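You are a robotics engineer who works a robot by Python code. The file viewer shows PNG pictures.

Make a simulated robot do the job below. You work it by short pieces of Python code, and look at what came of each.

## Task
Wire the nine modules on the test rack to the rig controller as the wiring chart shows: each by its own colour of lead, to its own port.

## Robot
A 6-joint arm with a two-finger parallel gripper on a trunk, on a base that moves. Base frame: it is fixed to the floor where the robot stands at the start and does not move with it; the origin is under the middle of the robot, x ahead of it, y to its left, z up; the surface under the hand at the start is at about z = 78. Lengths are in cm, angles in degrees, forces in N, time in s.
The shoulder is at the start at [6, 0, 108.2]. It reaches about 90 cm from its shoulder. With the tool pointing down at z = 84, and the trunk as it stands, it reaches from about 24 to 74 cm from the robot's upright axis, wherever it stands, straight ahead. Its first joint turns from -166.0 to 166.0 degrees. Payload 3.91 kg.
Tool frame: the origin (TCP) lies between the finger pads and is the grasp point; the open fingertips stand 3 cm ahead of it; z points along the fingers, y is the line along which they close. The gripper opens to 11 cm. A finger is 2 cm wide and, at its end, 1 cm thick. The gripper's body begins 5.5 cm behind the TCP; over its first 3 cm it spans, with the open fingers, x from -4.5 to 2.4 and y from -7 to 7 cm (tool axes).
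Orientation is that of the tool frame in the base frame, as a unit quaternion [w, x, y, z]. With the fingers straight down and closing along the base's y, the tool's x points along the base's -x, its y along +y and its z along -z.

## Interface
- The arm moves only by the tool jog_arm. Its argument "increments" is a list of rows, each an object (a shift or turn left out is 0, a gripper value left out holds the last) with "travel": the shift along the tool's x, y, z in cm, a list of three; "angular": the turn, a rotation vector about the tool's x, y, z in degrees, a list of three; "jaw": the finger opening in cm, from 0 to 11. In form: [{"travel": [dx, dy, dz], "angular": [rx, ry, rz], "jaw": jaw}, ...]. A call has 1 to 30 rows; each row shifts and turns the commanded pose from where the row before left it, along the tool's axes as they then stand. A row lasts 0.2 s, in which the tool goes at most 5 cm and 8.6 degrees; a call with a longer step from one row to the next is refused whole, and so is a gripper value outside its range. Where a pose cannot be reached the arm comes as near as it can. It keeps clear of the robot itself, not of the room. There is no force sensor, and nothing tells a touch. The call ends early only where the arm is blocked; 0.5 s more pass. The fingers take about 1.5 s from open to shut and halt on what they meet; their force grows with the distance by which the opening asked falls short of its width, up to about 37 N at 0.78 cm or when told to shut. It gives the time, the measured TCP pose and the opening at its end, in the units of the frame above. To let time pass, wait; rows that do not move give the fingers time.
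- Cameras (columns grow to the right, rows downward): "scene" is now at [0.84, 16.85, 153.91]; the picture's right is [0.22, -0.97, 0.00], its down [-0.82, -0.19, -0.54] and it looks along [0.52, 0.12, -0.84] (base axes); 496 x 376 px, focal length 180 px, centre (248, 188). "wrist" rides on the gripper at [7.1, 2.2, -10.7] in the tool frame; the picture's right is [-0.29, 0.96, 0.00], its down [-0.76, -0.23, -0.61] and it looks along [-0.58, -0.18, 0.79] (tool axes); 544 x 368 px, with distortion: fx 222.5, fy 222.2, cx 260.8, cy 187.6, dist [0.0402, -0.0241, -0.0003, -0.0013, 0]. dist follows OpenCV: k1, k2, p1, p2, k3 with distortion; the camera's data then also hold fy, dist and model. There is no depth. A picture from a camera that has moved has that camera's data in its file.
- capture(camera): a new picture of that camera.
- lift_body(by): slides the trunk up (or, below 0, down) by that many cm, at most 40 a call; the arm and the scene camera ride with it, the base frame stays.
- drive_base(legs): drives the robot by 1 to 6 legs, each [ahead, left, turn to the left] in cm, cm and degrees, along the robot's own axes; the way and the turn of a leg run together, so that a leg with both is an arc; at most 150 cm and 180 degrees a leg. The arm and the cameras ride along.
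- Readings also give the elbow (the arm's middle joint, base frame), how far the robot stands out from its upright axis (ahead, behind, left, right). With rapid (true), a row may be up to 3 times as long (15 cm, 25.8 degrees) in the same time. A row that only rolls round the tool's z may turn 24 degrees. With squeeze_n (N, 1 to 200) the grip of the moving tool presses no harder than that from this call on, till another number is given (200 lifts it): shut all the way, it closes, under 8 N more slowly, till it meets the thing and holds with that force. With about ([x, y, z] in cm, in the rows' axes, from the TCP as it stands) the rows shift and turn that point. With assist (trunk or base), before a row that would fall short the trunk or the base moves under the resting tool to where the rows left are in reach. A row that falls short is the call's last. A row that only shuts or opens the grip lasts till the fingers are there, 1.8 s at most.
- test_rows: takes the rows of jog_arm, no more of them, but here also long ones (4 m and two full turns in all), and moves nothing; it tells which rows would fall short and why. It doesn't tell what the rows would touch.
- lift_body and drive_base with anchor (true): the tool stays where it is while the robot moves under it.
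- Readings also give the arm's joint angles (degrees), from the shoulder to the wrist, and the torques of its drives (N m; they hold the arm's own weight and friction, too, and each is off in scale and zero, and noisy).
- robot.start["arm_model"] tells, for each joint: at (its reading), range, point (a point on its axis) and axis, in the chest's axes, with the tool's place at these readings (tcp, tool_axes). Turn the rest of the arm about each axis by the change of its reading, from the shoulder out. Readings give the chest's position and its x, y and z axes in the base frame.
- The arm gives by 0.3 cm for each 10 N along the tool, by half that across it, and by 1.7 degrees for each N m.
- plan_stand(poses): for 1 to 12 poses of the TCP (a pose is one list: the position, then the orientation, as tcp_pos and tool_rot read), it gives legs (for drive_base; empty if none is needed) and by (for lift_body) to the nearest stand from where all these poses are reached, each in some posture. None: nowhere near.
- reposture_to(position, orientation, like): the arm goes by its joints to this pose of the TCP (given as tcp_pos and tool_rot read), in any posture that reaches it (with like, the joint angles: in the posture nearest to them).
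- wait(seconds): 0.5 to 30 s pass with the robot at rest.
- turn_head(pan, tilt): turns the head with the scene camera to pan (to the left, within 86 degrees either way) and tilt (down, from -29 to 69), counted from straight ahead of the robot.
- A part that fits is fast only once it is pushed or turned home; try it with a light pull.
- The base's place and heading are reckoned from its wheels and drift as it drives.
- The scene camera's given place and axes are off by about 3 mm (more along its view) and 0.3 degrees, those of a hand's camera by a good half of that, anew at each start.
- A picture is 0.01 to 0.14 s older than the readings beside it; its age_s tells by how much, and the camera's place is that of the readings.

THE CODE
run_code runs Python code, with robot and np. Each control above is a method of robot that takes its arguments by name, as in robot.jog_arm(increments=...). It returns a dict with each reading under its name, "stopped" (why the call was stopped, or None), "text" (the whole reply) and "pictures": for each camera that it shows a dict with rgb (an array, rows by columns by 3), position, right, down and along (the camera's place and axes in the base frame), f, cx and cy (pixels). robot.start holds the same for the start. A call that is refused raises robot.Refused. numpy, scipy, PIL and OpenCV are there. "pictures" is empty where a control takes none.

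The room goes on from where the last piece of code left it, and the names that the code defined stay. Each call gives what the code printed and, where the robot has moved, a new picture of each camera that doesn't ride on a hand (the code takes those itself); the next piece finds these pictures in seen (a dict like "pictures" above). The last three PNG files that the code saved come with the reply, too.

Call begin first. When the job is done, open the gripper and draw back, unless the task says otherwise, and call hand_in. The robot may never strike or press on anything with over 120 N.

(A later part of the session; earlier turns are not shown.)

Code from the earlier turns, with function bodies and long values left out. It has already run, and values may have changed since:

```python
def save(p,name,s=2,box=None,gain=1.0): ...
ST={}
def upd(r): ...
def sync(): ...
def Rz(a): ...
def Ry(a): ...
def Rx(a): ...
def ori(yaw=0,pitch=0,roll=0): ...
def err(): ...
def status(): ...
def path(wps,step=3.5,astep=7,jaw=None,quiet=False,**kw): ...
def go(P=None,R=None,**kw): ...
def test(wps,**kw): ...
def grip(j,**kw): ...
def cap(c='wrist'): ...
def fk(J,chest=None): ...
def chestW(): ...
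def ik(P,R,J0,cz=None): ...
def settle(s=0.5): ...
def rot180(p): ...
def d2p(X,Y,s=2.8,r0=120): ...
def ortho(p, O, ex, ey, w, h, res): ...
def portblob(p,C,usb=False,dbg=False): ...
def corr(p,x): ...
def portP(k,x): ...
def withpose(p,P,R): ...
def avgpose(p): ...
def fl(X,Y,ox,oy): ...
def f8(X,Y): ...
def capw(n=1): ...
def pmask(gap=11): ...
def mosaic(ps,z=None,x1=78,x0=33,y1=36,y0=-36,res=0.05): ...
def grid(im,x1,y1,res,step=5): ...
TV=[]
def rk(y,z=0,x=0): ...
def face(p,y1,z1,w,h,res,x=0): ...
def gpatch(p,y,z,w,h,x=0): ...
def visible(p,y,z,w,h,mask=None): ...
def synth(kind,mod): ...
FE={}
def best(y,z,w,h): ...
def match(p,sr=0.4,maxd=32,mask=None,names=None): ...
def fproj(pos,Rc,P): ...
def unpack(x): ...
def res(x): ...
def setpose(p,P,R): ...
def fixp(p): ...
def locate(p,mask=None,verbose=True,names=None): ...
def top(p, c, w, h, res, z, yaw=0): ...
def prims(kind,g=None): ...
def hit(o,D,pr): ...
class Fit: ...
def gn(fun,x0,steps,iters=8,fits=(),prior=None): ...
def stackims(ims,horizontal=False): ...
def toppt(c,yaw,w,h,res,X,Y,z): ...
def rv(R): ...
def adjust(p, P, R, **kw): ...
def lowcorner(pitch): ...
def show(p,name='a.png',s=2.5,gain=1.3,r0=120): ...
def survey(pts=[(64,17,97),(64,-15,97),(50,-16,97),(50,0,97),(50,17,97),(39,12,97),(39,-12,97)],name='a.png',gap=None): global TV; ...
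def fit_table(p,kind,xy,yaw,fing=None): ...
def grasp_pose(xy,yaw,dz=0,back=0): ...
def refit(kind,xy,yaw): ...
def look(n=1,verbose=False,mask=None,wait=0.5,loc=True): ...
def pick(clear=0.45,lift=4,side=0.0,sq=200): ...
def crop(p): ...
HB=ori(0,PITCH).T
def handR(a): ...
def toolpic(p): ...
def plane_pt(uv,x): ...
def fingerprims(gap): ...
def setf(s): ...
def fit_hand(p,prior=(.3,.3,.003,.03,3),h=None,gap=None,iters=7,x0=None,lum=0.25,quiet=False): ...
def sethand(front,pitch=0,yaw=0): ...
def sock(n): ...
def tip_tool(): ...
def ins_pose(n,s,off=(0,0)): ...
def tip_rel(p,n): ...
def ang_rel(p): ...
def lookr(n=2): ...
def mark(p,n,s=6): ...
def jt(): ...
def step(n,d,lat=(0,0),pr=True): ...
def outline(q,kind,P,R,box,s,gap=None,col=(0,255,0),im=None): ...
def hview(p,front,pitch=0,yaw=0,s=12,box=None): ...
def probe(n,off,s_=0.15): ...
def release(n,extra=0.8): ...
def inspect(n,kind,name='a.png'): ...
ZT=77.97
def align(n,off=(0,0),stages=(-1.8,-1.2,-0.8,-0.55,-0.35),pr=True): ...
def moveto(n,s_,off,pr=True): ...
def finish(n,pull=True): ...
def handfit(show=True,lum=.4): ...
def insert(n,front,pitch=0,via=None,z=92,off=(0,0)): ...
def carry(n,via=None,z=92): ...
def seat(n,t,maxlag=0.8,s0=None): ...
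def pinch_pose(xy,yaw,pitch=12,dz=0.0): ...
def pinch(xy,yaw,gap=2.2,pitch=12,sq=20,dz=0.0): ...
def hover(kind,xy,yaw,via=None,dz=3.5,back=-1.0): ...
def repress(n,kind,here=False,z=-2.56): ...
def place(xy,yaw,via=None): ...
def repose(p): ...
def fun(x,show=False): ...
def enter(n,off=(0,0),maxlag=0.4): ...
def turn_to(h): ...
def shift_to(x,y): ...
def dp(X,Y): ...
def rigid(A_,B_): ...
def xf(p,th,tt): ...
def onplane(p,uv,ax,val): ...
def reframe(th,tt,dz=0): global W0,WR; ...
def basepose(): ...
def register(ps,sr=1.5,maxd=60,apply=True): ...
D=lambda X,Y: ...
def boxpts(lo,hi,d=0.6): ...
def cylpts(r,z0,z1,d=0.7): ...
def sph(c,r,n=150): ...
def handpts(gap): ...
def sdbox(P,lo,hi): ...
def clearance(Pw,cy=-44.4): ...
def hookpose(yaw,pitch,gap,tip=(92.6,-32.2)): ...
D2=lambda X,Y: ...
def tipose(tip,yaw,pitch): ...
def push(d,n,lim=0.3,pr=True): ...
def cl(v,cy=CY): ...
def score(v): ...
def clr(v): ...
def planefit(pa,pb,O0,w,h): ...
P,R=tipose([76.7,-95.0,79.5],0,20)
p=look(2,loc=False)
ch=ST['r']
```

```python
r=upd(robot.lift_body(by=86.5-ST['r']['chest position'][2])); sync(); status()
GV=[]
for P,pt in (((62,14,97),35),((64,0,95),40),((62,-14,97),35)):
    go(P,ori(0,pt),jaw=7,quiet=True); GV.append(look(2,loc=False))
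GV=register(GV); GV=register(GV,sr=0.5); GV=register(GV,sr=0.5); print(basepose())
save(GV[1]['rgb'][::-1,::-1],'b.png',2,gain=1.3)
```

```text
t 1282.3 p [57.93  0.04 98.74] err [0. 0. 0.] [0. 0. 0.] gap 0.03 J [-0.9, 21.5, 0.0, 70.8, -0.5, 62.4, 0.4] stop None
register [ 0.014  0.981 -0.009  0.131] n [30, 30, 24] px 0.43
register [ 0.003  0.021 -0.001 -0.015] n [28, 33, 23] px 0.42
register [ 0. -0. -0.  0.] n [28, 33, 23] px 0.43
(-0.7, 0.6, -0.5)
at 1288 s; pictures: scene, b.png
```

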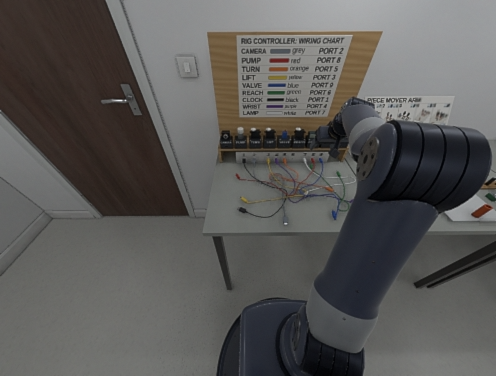

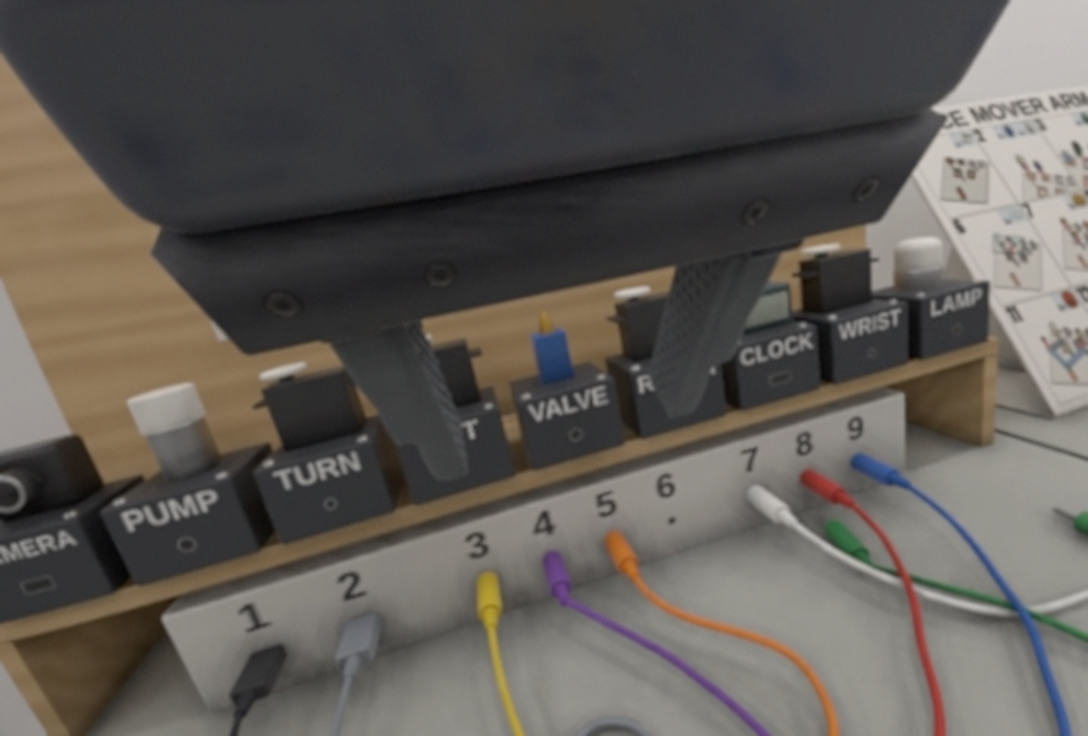

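```python
survey([(64,-22,97),(64,-8,97),(64,17,97),(50,17,97),(50,0,97),(50,-20,97),(39,-16,97),(39,12,97)])
```

```text
at 1308 s; pictures: scene, a.png
```

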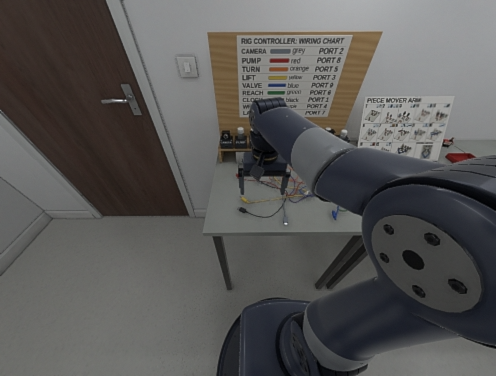

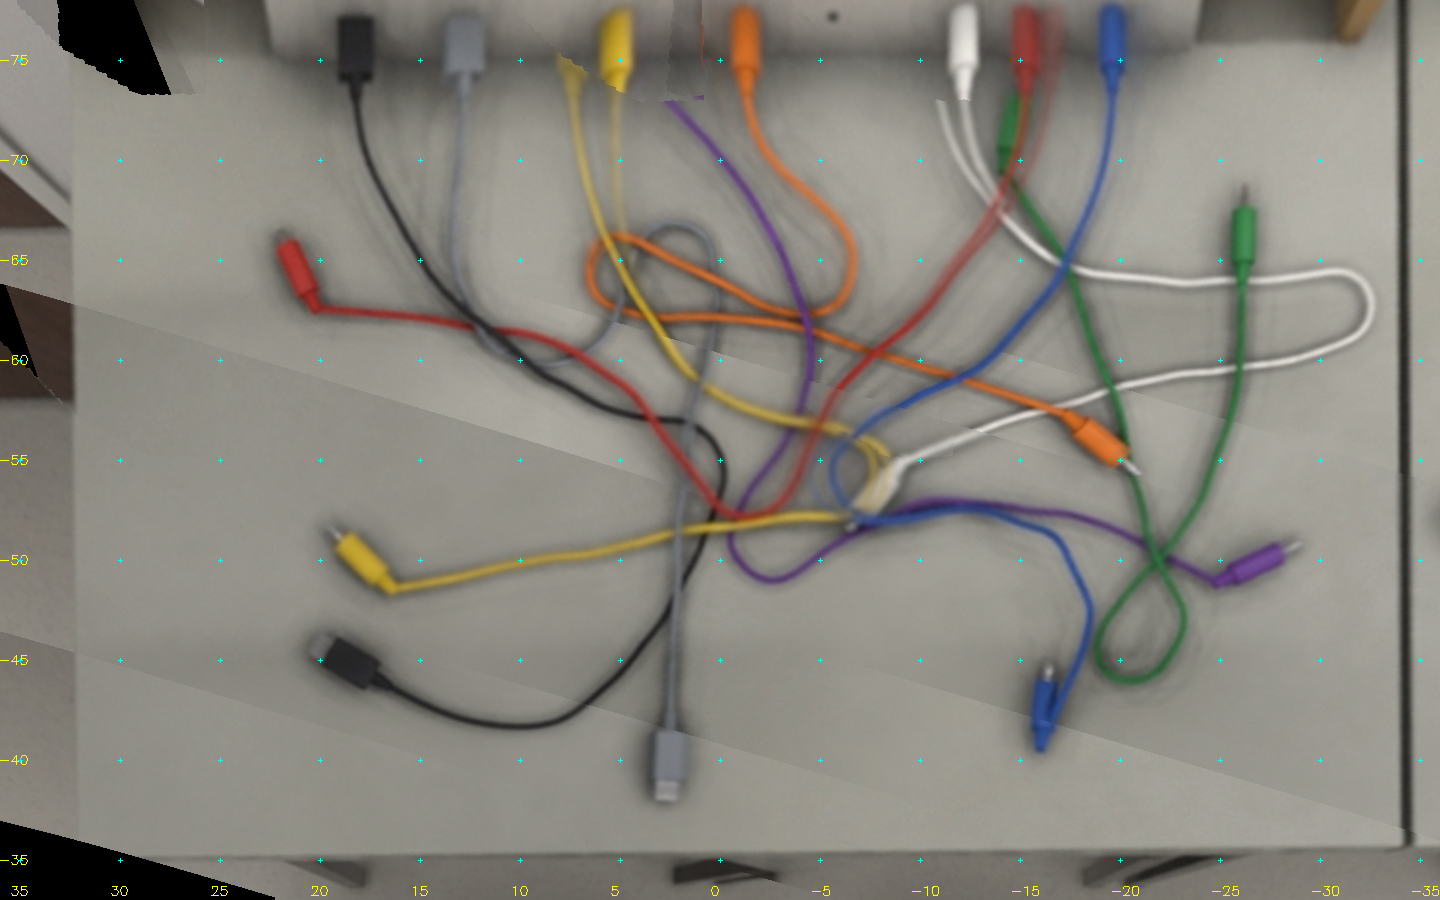

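```python
x=hover('jack',(67.5,-26.2),-2,via=[([55,-20,95],ori(0,25))])
print(x)
```

```text
few features 1
plug [ 67.22 -26.3   -2.08] sd 6.1 J [27.5, 48.2, 0.0, 55.6, 16.6, 50.0, -33.6]
[ 67.2225119  -26.30450455  -2.07857116]
at 1314 s; pictures: scene, a.png
```

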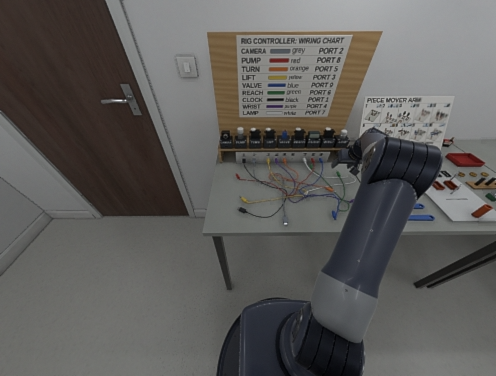

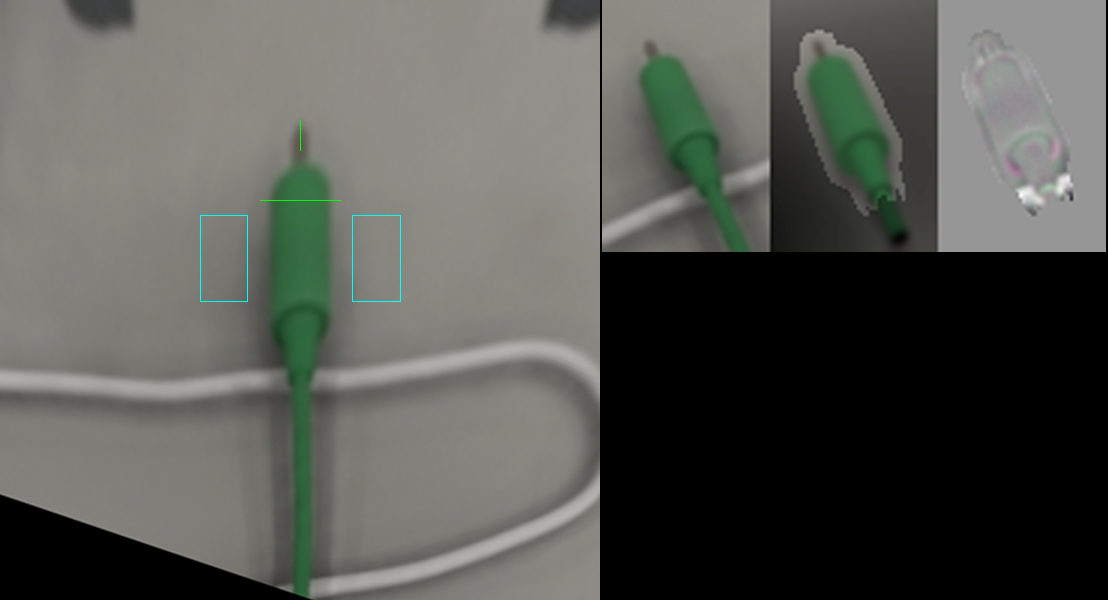

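```python
pick(clear=0.35); o=handfit(show=True)
```

```text
down [-0.12 -0.05  0.03] [-0.35 -0.07 -0.37]
gap 1.08
pred [-1.13  0.03  3.57] dpitch 0.03 gap 1.08
z over contact [0.03, -0.01] pred front [ 2.765  0.03  -2.522] [0.   0.03 0.  ]
hand dx [-0.232  0.016 -0.    -0.001 -0.338] front [ 2.533  0.046 -2.522] tip [ 3.883  0.038 -2.522] sd 2.79
hand dx [ 0.109 -0.014  0.    -1.626 -0.033] front [ 2.874  0.016 -2.522] tip [ 4.223  0.015 -2.484] sd 3.21
at 1324 s; pictures: scene, a.png, b.png
```

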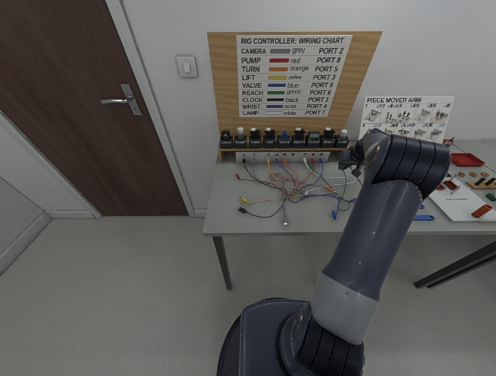

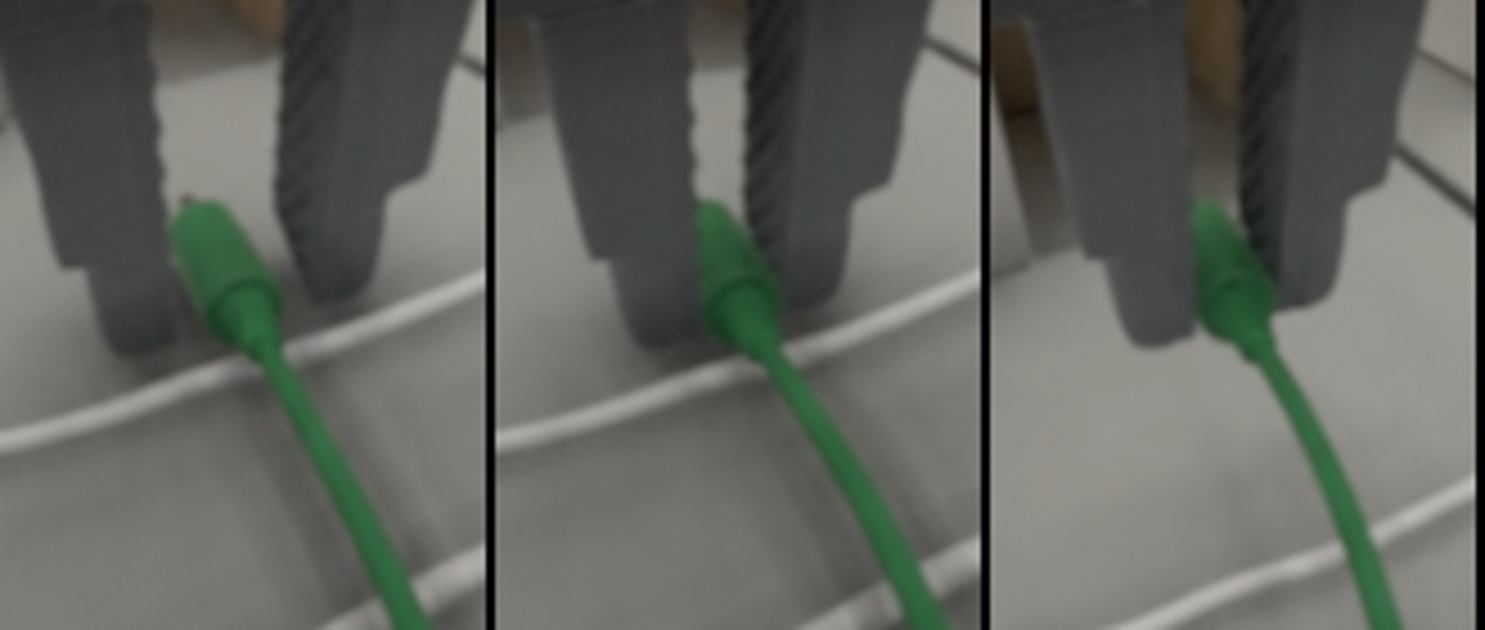

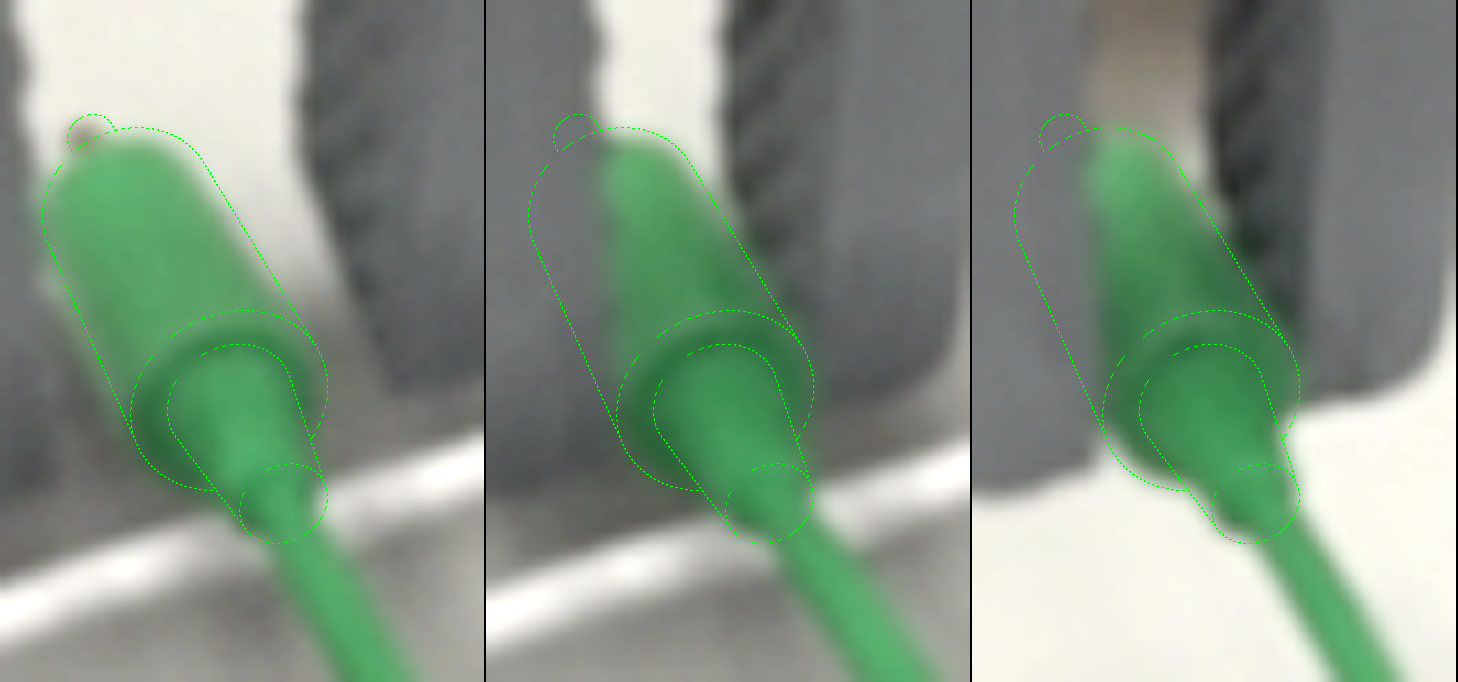

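```python
fr=HB.T@ST['hand']['P0']
ok,t=insert(6,[fr[0]-0.03,0.015,-2.57],ST['hand']['a0'][1],via=[([62,-22,91],ori(0,30))],z=91)
```

```text
few features 1
few features 0
tip [-0.331 -0.044 -0.012] ang [-0.36  0.08  0.09] nf 3 [0.03  0.041 0.014] scatter [0.035 0.039 0.012]
0.05 tip [ 0.058  0.01  -0.089] lag [-0.01 -0.01  0.09] ang [-0.34  0.15  0.07] dJ [-0.11 -0.33] nf 2 gap 1.08
0.21 tip [ 0.224  0.062 -0.016] lag [-0.01 -0.06  0.02] ang [-0.24  0.01  0.24] dJ [-0.28 -0.18] nf 2 gap 1.08
0.37 tip [ 0.351  0.075 -0.043] lag [ 0.02 -0.08  0.04] ang [-0.19  0.16 -0.09] dJ [-0.4  -0.52] nf 2 gap 1.08
entered True
0.7 tip [ 0.618 -0.003 -0.017] lag [ 0.08  0.08 -0.03] ang [-0.12  0.33 -0.07] dJ [-0.43 -0.61] nf 4 gap 1.08
0.9 tip [ 0.759 -0.004 -0.016] lag [ 0.14  0.04 -0.01] ang [-0.1   0.45 -0.06] dJ [-0.37 -1.06] nf 6 gap 1.08
1.1 tip [ 0.875 -0.001 -0.018] lag [ 0.23  0.02 -0.  ] ang [-0.03  0.62  0.08] dJ [-0.5  -1.77] nf 5 gap 1.08
1.3 tip [ 0.967  0.01  -0.021] lag [ 0.33 -0.    0.  ] ang [-0.    0.93  0.04] dJ [-0.57 -2.42] nf 3 gap 1.08
1.5 tip [ 1.258 -0.003 -0.017] lag [ 0.24  0.01 -0.  ] ang [0.   0.83 0.09] dJ [-0.63 -2.01] nf 5 gap 1.08
1.7 tip [ 1.372 -0.004 -0.028] lag [0.33 0.01 0.01] ang [-0.04  0.86 -0.08] dJ [-0.14 -2.45] nf 4 gap 1.08
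1.9 tip [ 1.371  0.    -0.044] lag [ 0.53 -0.    0.02] ang [ 0.02  1.12 -0.02] dJ [-0.49 -3.02] nf 4 gap 1.08
depth 1.37 of 1.35
at 1346 s; pictures: scene, b.png, a.png
```

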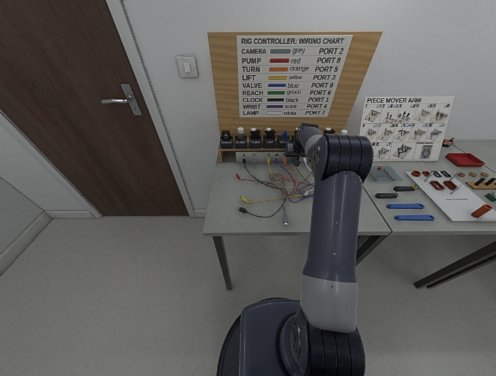

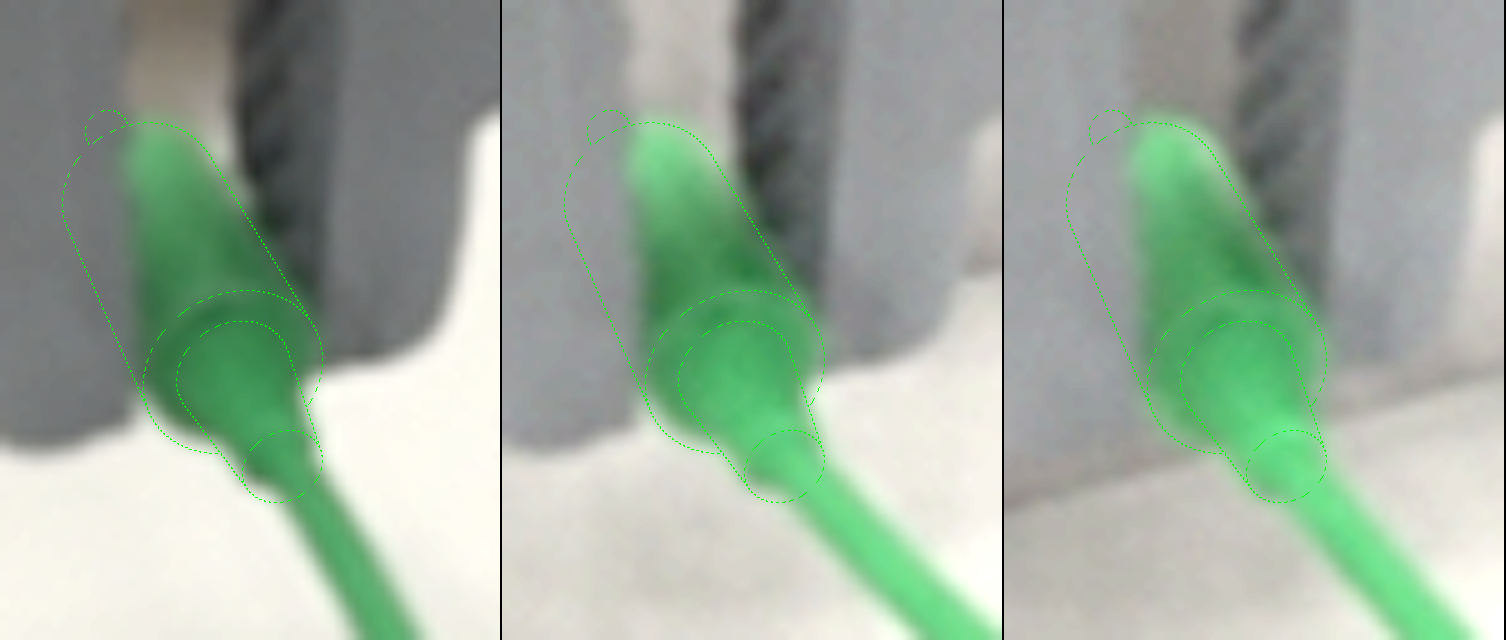

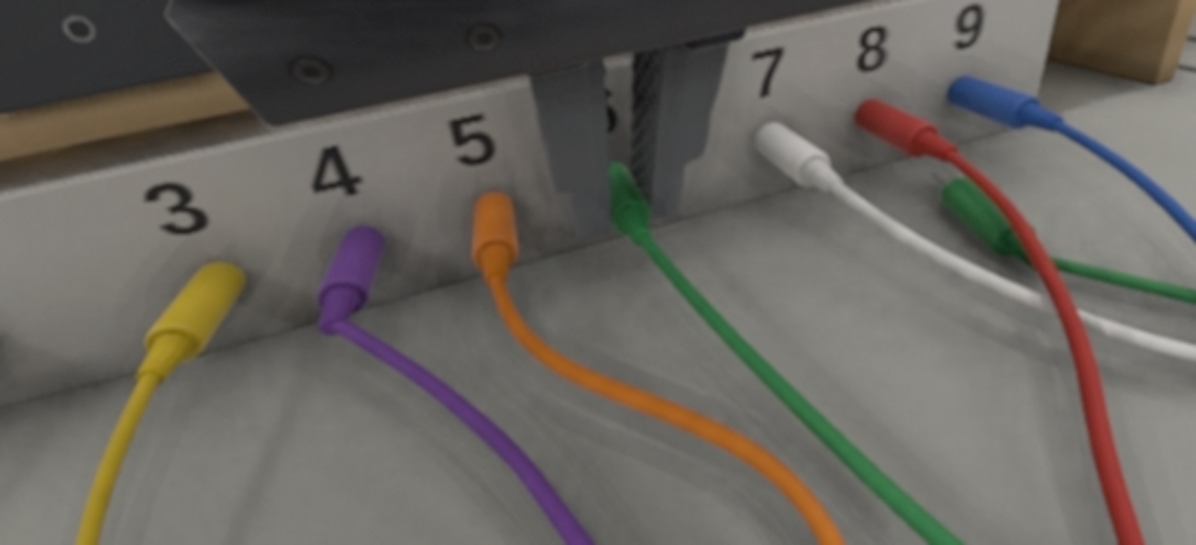

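```python
finish(6); inspect(6,'jack','b.png')
survey([(64,-22,97),(64,-8,97),(64,17,97),(50,17,97),(50,0,97),(50,-20,97),(39,-16,97),(39,12,97)])
```

```text
1.25 tip [ 1.371 -0.008 -0.029] lag [-0.12  0.01 -0.01] ang [-0.03  0.27  0.04] dJ [-0.66 -0.23] nf 4 gap 1.08
1.72 tip [ 1.379 -0.007 -0.035] lag [0.34 0.01 0.  ] ang [0.03 0.77 0.06] dJ [-0.65 -2.25] nf 4 gap 1.08
1.39 tip [ 1.387  0.    -0.03 ] lag [ 0. -0. -0.] ang [-0.02  0.45  0.02] dJ [-0.71 -0.93] nf 5 gap 1.08
at 1373 s; pictures: scene, b.png, a.png
```

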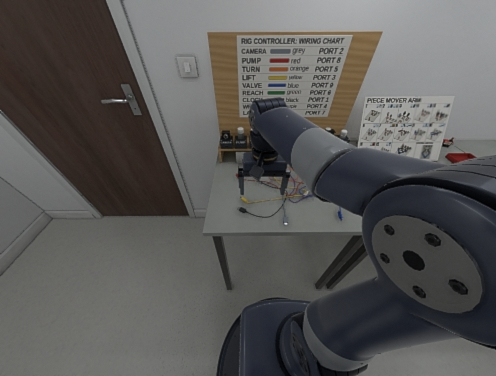

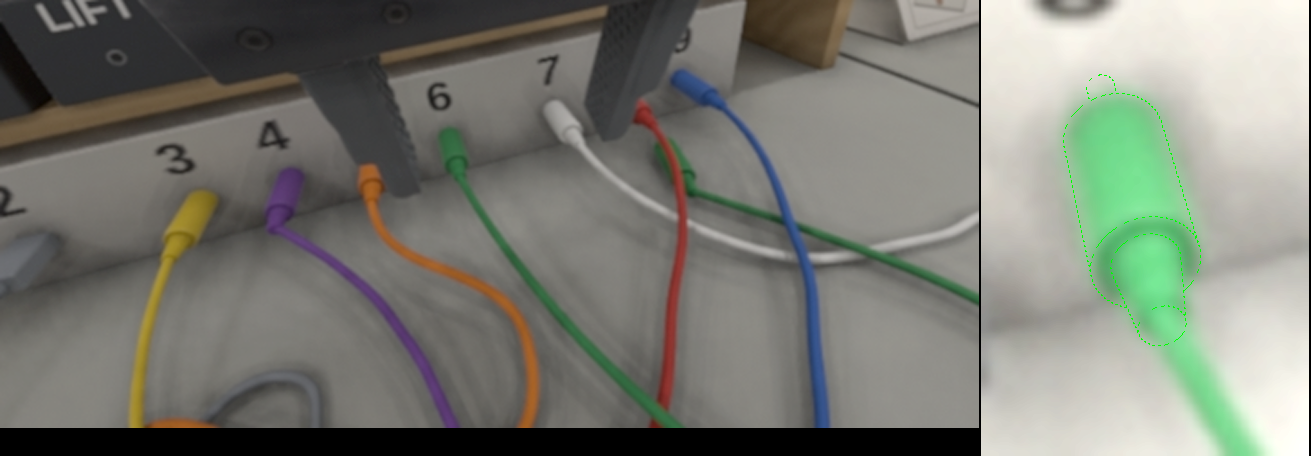

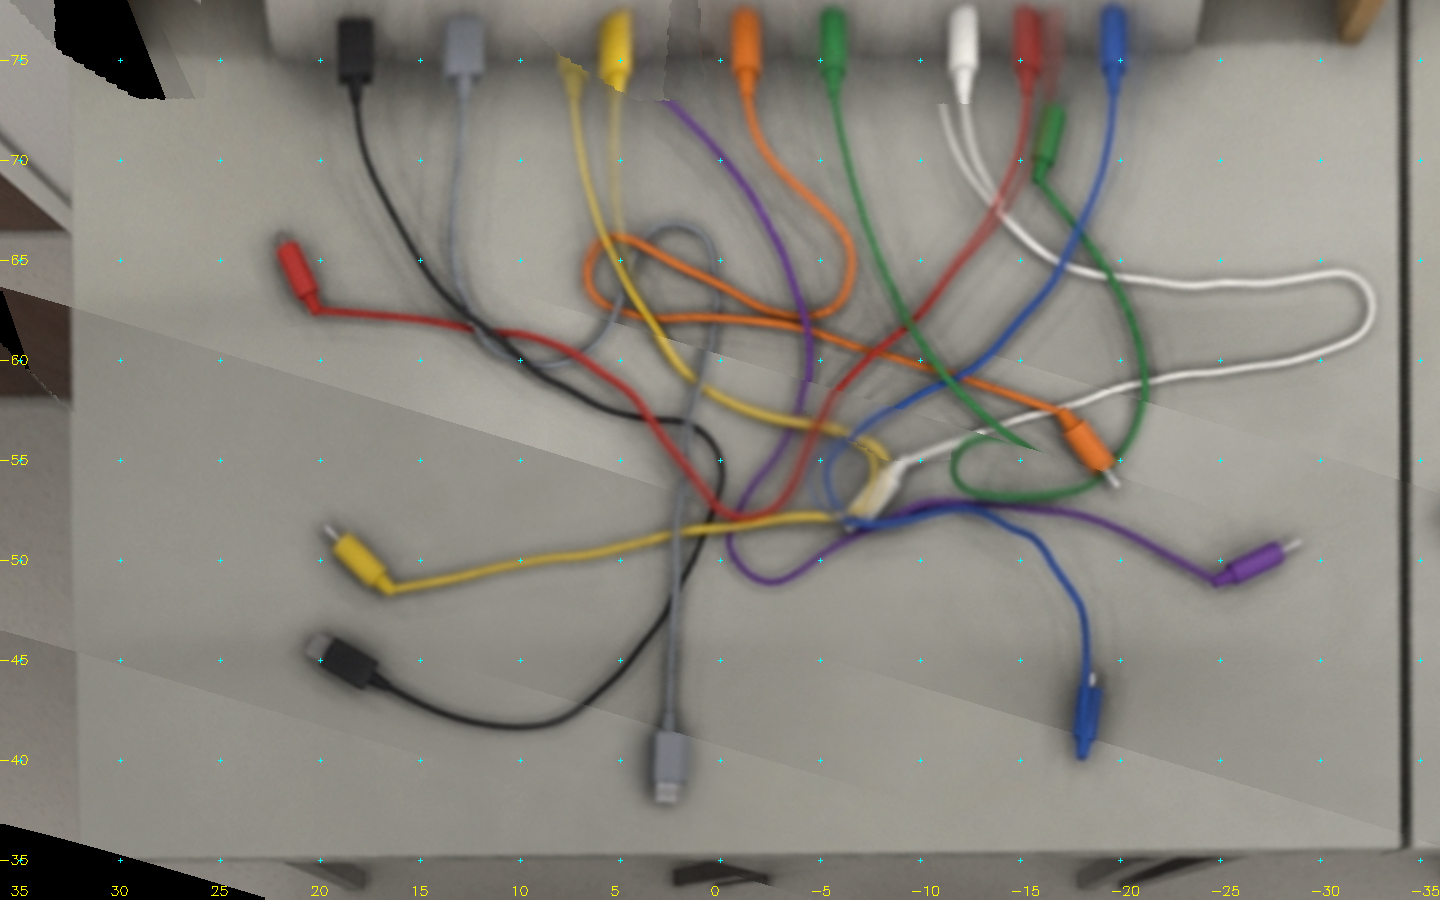

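```python
go([52,-18,95],ori(0,12),jaw=5,quiet=True)
P,R=pinch_pose((61.5,-20.8),15,12,0)
go(P+[0,0,6],R,quiet=True); p=look(2,loc=False)
save(grid(ortho(p,[76,-6,ZT+0.3],[0,-1,0],[-1,0,0],28,26,0.03),76,-6,0.03,step=2),'a.png',1,gain=1.3)
```

```text
at 1378 s; pictures: scene, a.png
```

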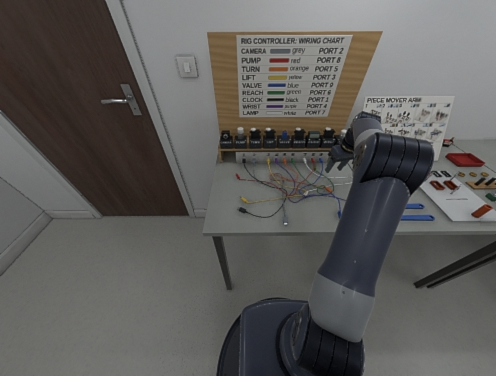

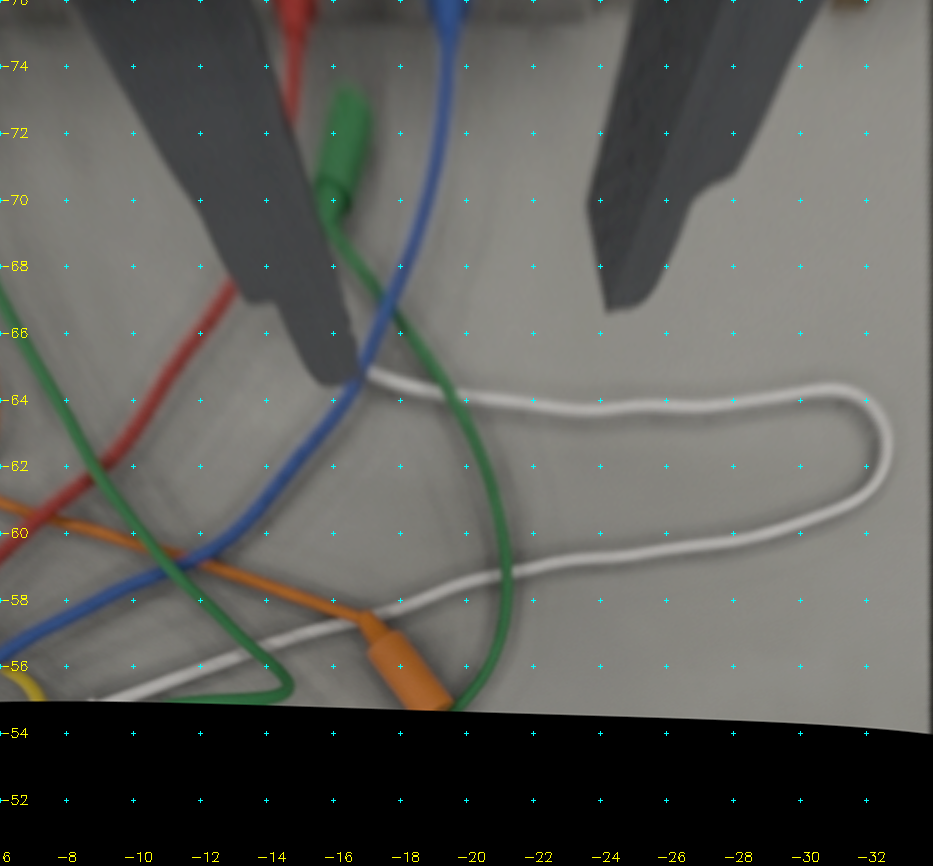

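```python
pinch((61.5,-20.8),15,gap=2.0)
P0=ST['cp'].copy()
path([(P0+[-0.5,-0.5,1.5],None),(P0+[-4,-5,4],None),(P0+[-5,-7,8],None)],step=0.8,quiet=True)
p=look(2,loc=False); print(ST['gap']); save(p['rgb'][::-1,::-1],'a.png',2,gain=1.3)
```

```text
down [0.01 0.02 0.05]
gap 0.26
0.26
at 1389 s; pictures: scene, b.png, a.png
```

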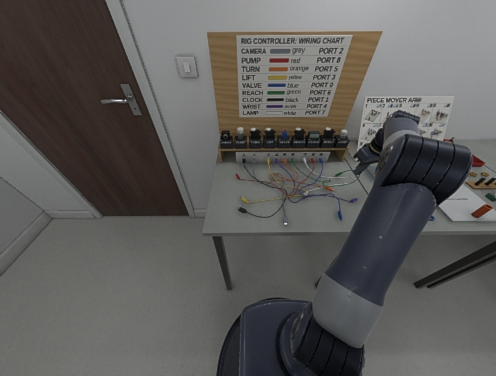

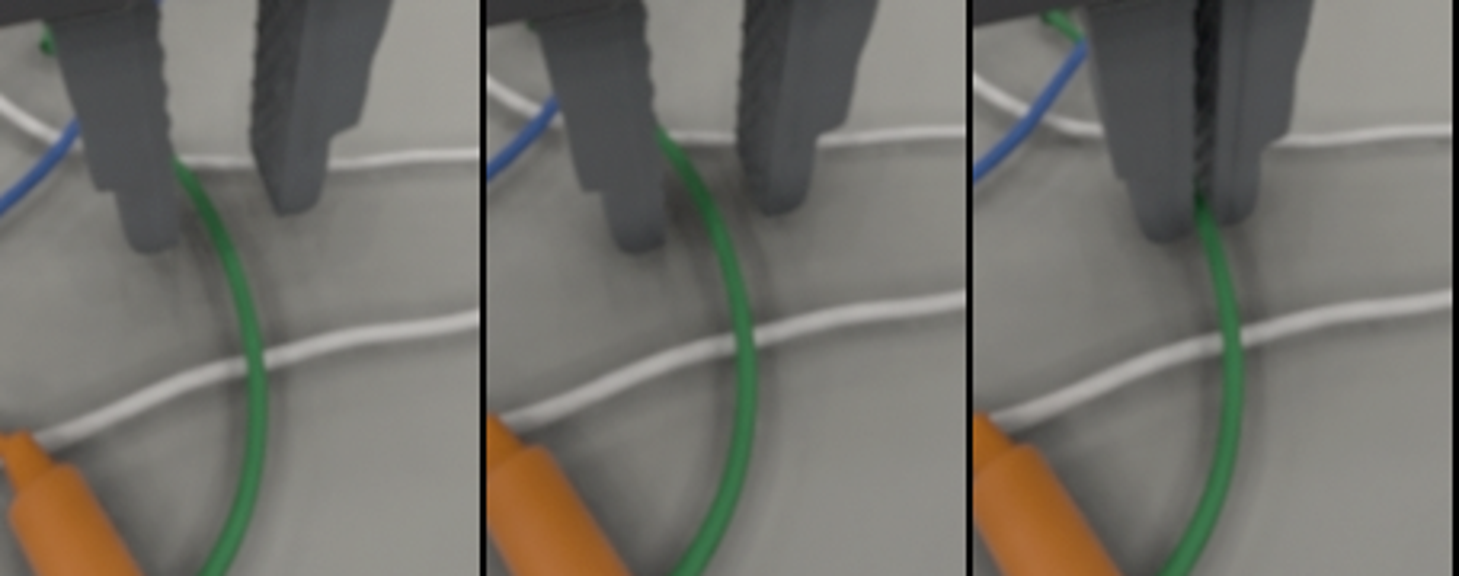

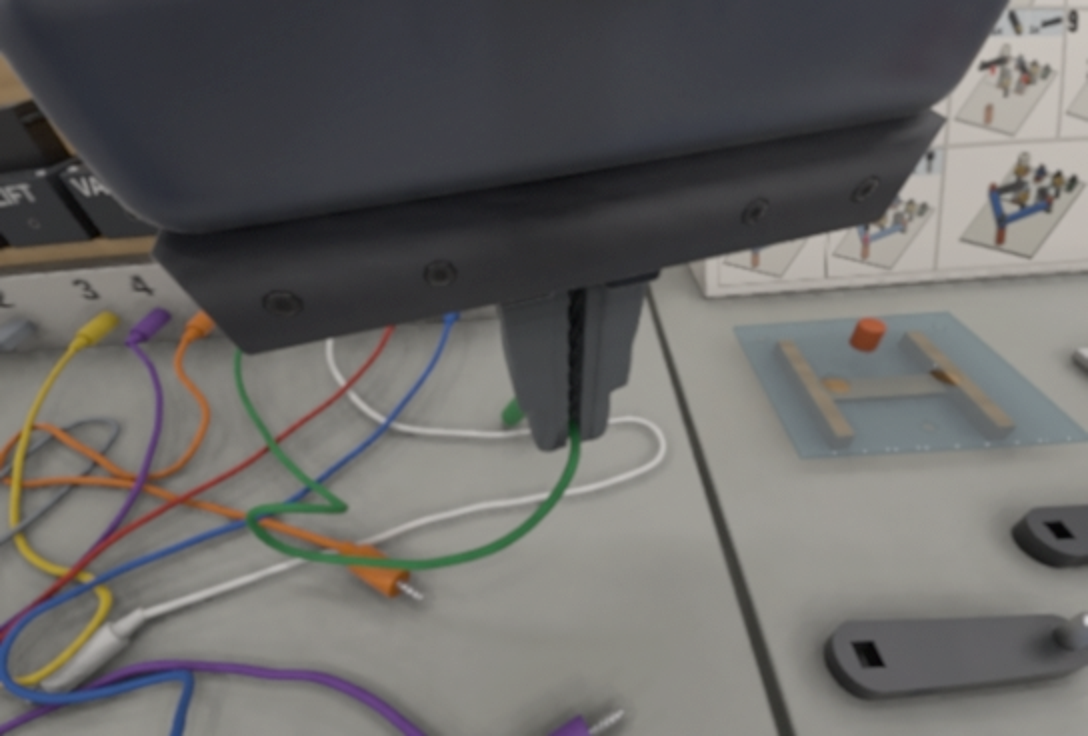

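```python
P1=ST['cp'].copy(); print(P1)
path([([60,-27,96],ori(5,12)),([64.5,-26.5,96],None),([63.5,-26.5,91],None),([59,-26.5,84.5],None),([57.5,-26.5,82.2],None)],step=1.0,quiet=True)
p=look(1,loc=False); grip(2.0); settle(); go(ST['cp']+[0,0,6],step=1.5,quiet=True)
def quick(pts,name='a.png',res=0.04):
    global TV
    TV=[]
    go([min(ST['cp'][0],62),ST['cp'][1],max(ST['cp'][2],97)],quiet=True)
    for P in pts:
        go(P,ori(0,0 if P[0]<60 else 10),quiet=True,jaw=11); settle(); TV.append(capw())
    save(grid(mosaic(TV),78,36,0.05),name,1)
quick([(63,-22,98),(52,-20,97),(50,-4,97)])
```

```text
[ 56.76231481 -27.8773172   89.08721483]
at 1405 s; pictures: scene, a.png
```

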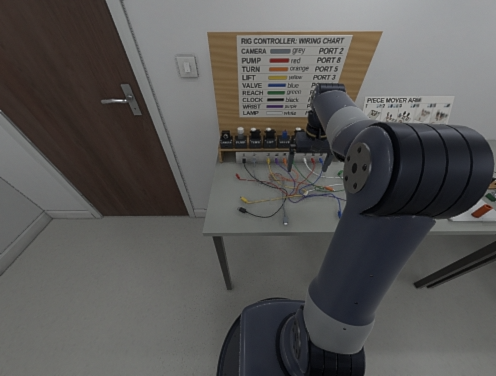

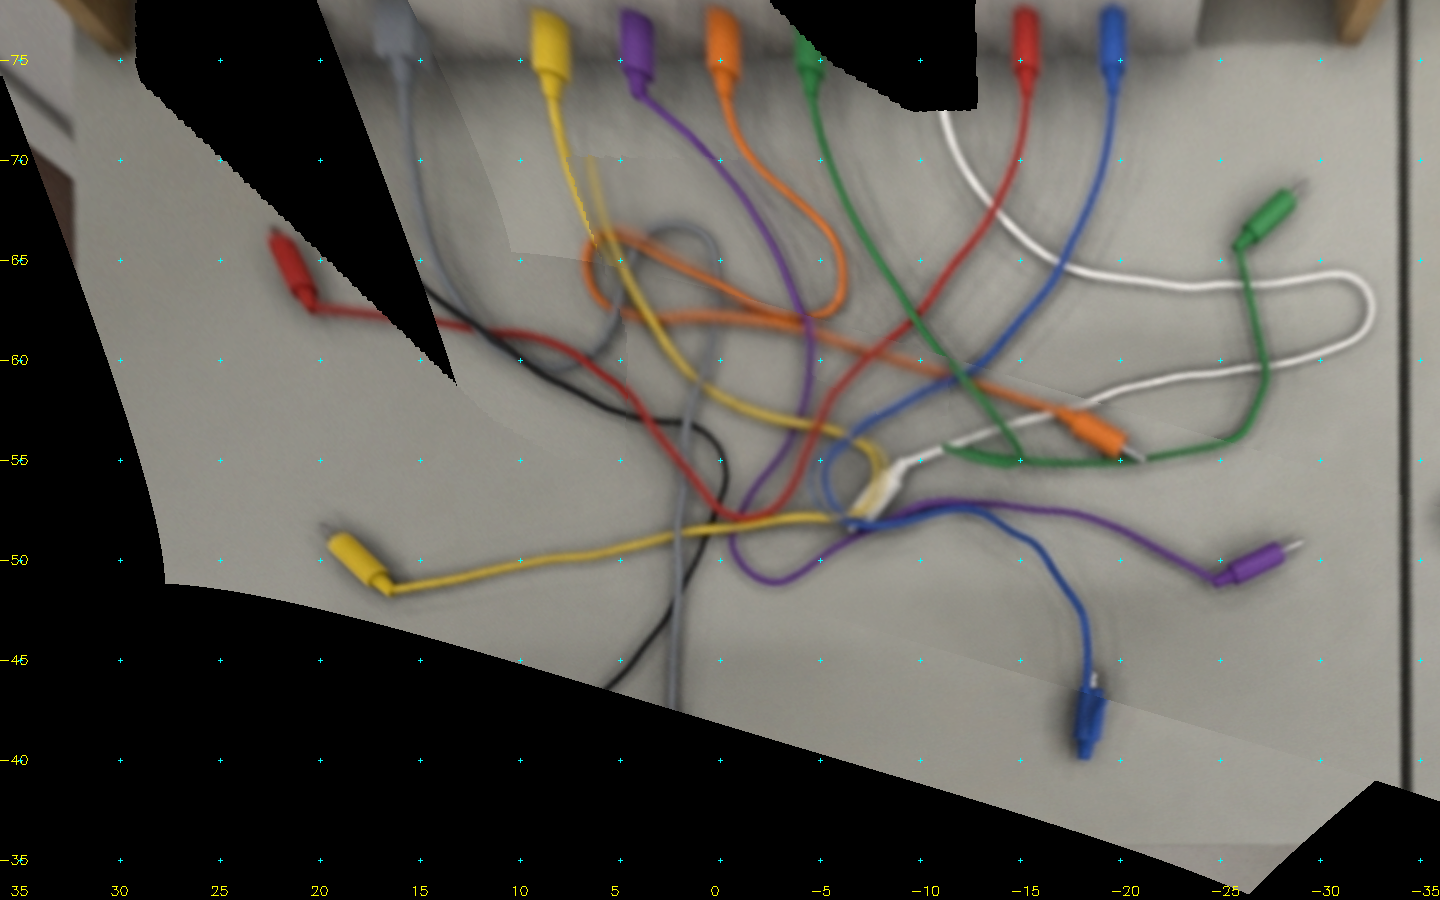

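```python
x=hover('jack',(68.0,-28.3),-45,via=[([58,-20,95],ori(-20,25))])
print({n:sock(n).round(2) for n in ['CAMERA','PUMP','TURN','LIFT','VALVE','REACH','CLOCK','WRIST','LAMP']})
print([n for n in FE])
```

```text
few features 1
plug [ 67.87 -28.23 -46.46] sd 5.7 J [20.4, 50.1, 0.0, 51.9, -15.1, 51.6, 31.0]
{'CAMERA': array([75.06, 26.55, 88.05]), 'PUMP': array([75.12, 19.75, 88.06]), 'TURN': array([75.18, 12.95, 88.06]), 'LIFT': array([75.23,  6.15, 88.07]), 'VALVE': array([75.29, -0.65, 88.07]), 'REACH': array([75.35, -7.45, 88.08]), 'CLOCK': array([ 75.41, -14.26,  88.08]), 'WRIST': array([ 75.47, -21.06,  88.08]), 'LAMP': array([ 75.53, -27.86,  88.08])}
['p1', 'p2', 'p3', 'p4', 'p5', 'p6', 'p7', 'p8', 'p9', 'CAMERA', 'PUMP', 'TURN', 'LIFT', 'VALVE', 'REACH', 'CLOCK', 'WRIST', 'LAMP', 'd1', 'd2', 'd3', 'd4', 'd5', 'd6', 'd7', 'd8', 'd9', 'lCAMERA0', 'lCAMERA1', 'lCAMERA2', 'lPUMP0', 'lPUMP1', 'lPUMP2', 'lTURN0', 'lTURN1', 'lTURN2', 'lLIFT0', 'lLIFT1', 'lLIFT2', 'lVALVE0', 'lVALVE1', 'lVALVE2', 'lREACH0', 'lREACH1', 'lREACH2', 'lCLOCK0', 'lCLOCK1', 'lCLOCK2', 'lWRIST0', 'lWRIST1', 'lWRIST2', 'lLAMP0', 'lLAMP1', 'lLAMP2']
at 1412 s; pictures: scene, a.png
```

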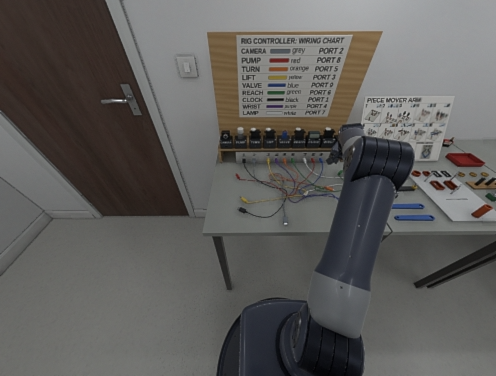

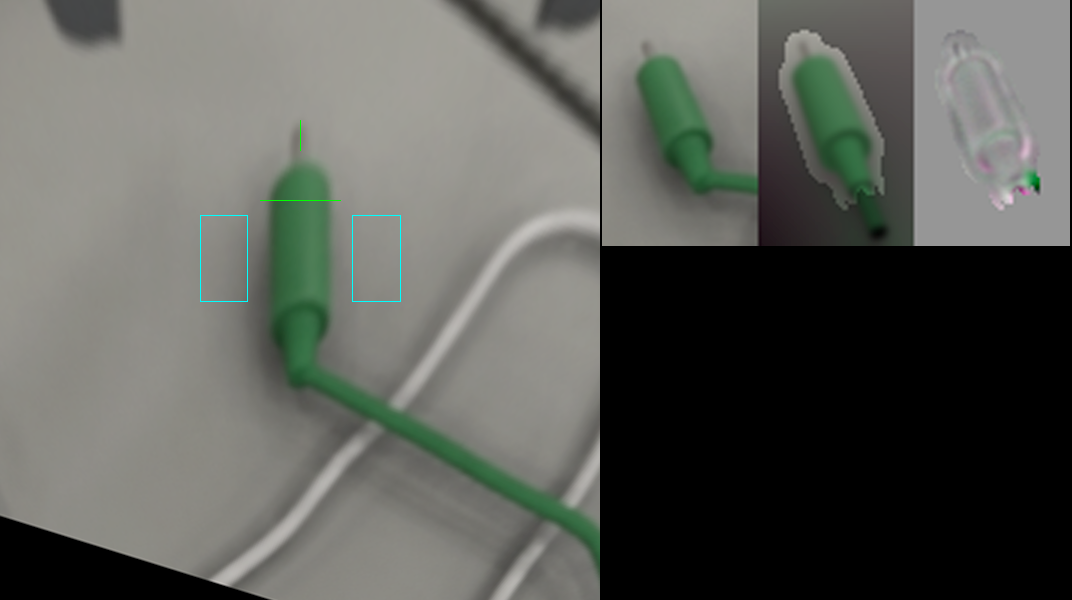

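```python
pick(clear=0.35); o=handfit(show=True)
fr=HB.T@ST['hand']['P0']; sethand([fr[0]-0.03,0.015,-2.57],ST['hand']['a0'][1])
carry('REACH',via=[([60,-22,93],ori(-15,30))],z=93)
p=lookr(2); print(tip_rel(p,'REACH'),p['nf'],p['sig']); show(p,'a.png',s=2.2)
```

```text
down [ 0.02 -0.17 -0.02] [ 0.14 -0.07  0.04]
gap 1.09
pred [-1.07  0.03  3.5 ] dpitch -0.44 gap 1.09
z over contact [-0.02, 0.03] pred front [ 2.679  0.03  -2.499] [ 0.   -0.44  0.  ]
hand dx [-0.113  0.041  0.    -0.001  0.358] front [ 2.566  0.071 -2.499] tip [ 3.916  0.079 -2.489] sd 3.26
hand dx [ 0.179 -0.001 -0.    -2.392  0.395] front [ 2.858  0.029 -2.499] tip [ 4.206  0.039 -2.433] sd 4.09
[-4.02358569  0.02522262  0.09782245] 13 [0.0045188  0.00614792 0.00593077]
at 1427 s; pictures: scene, b.png, a.png
```

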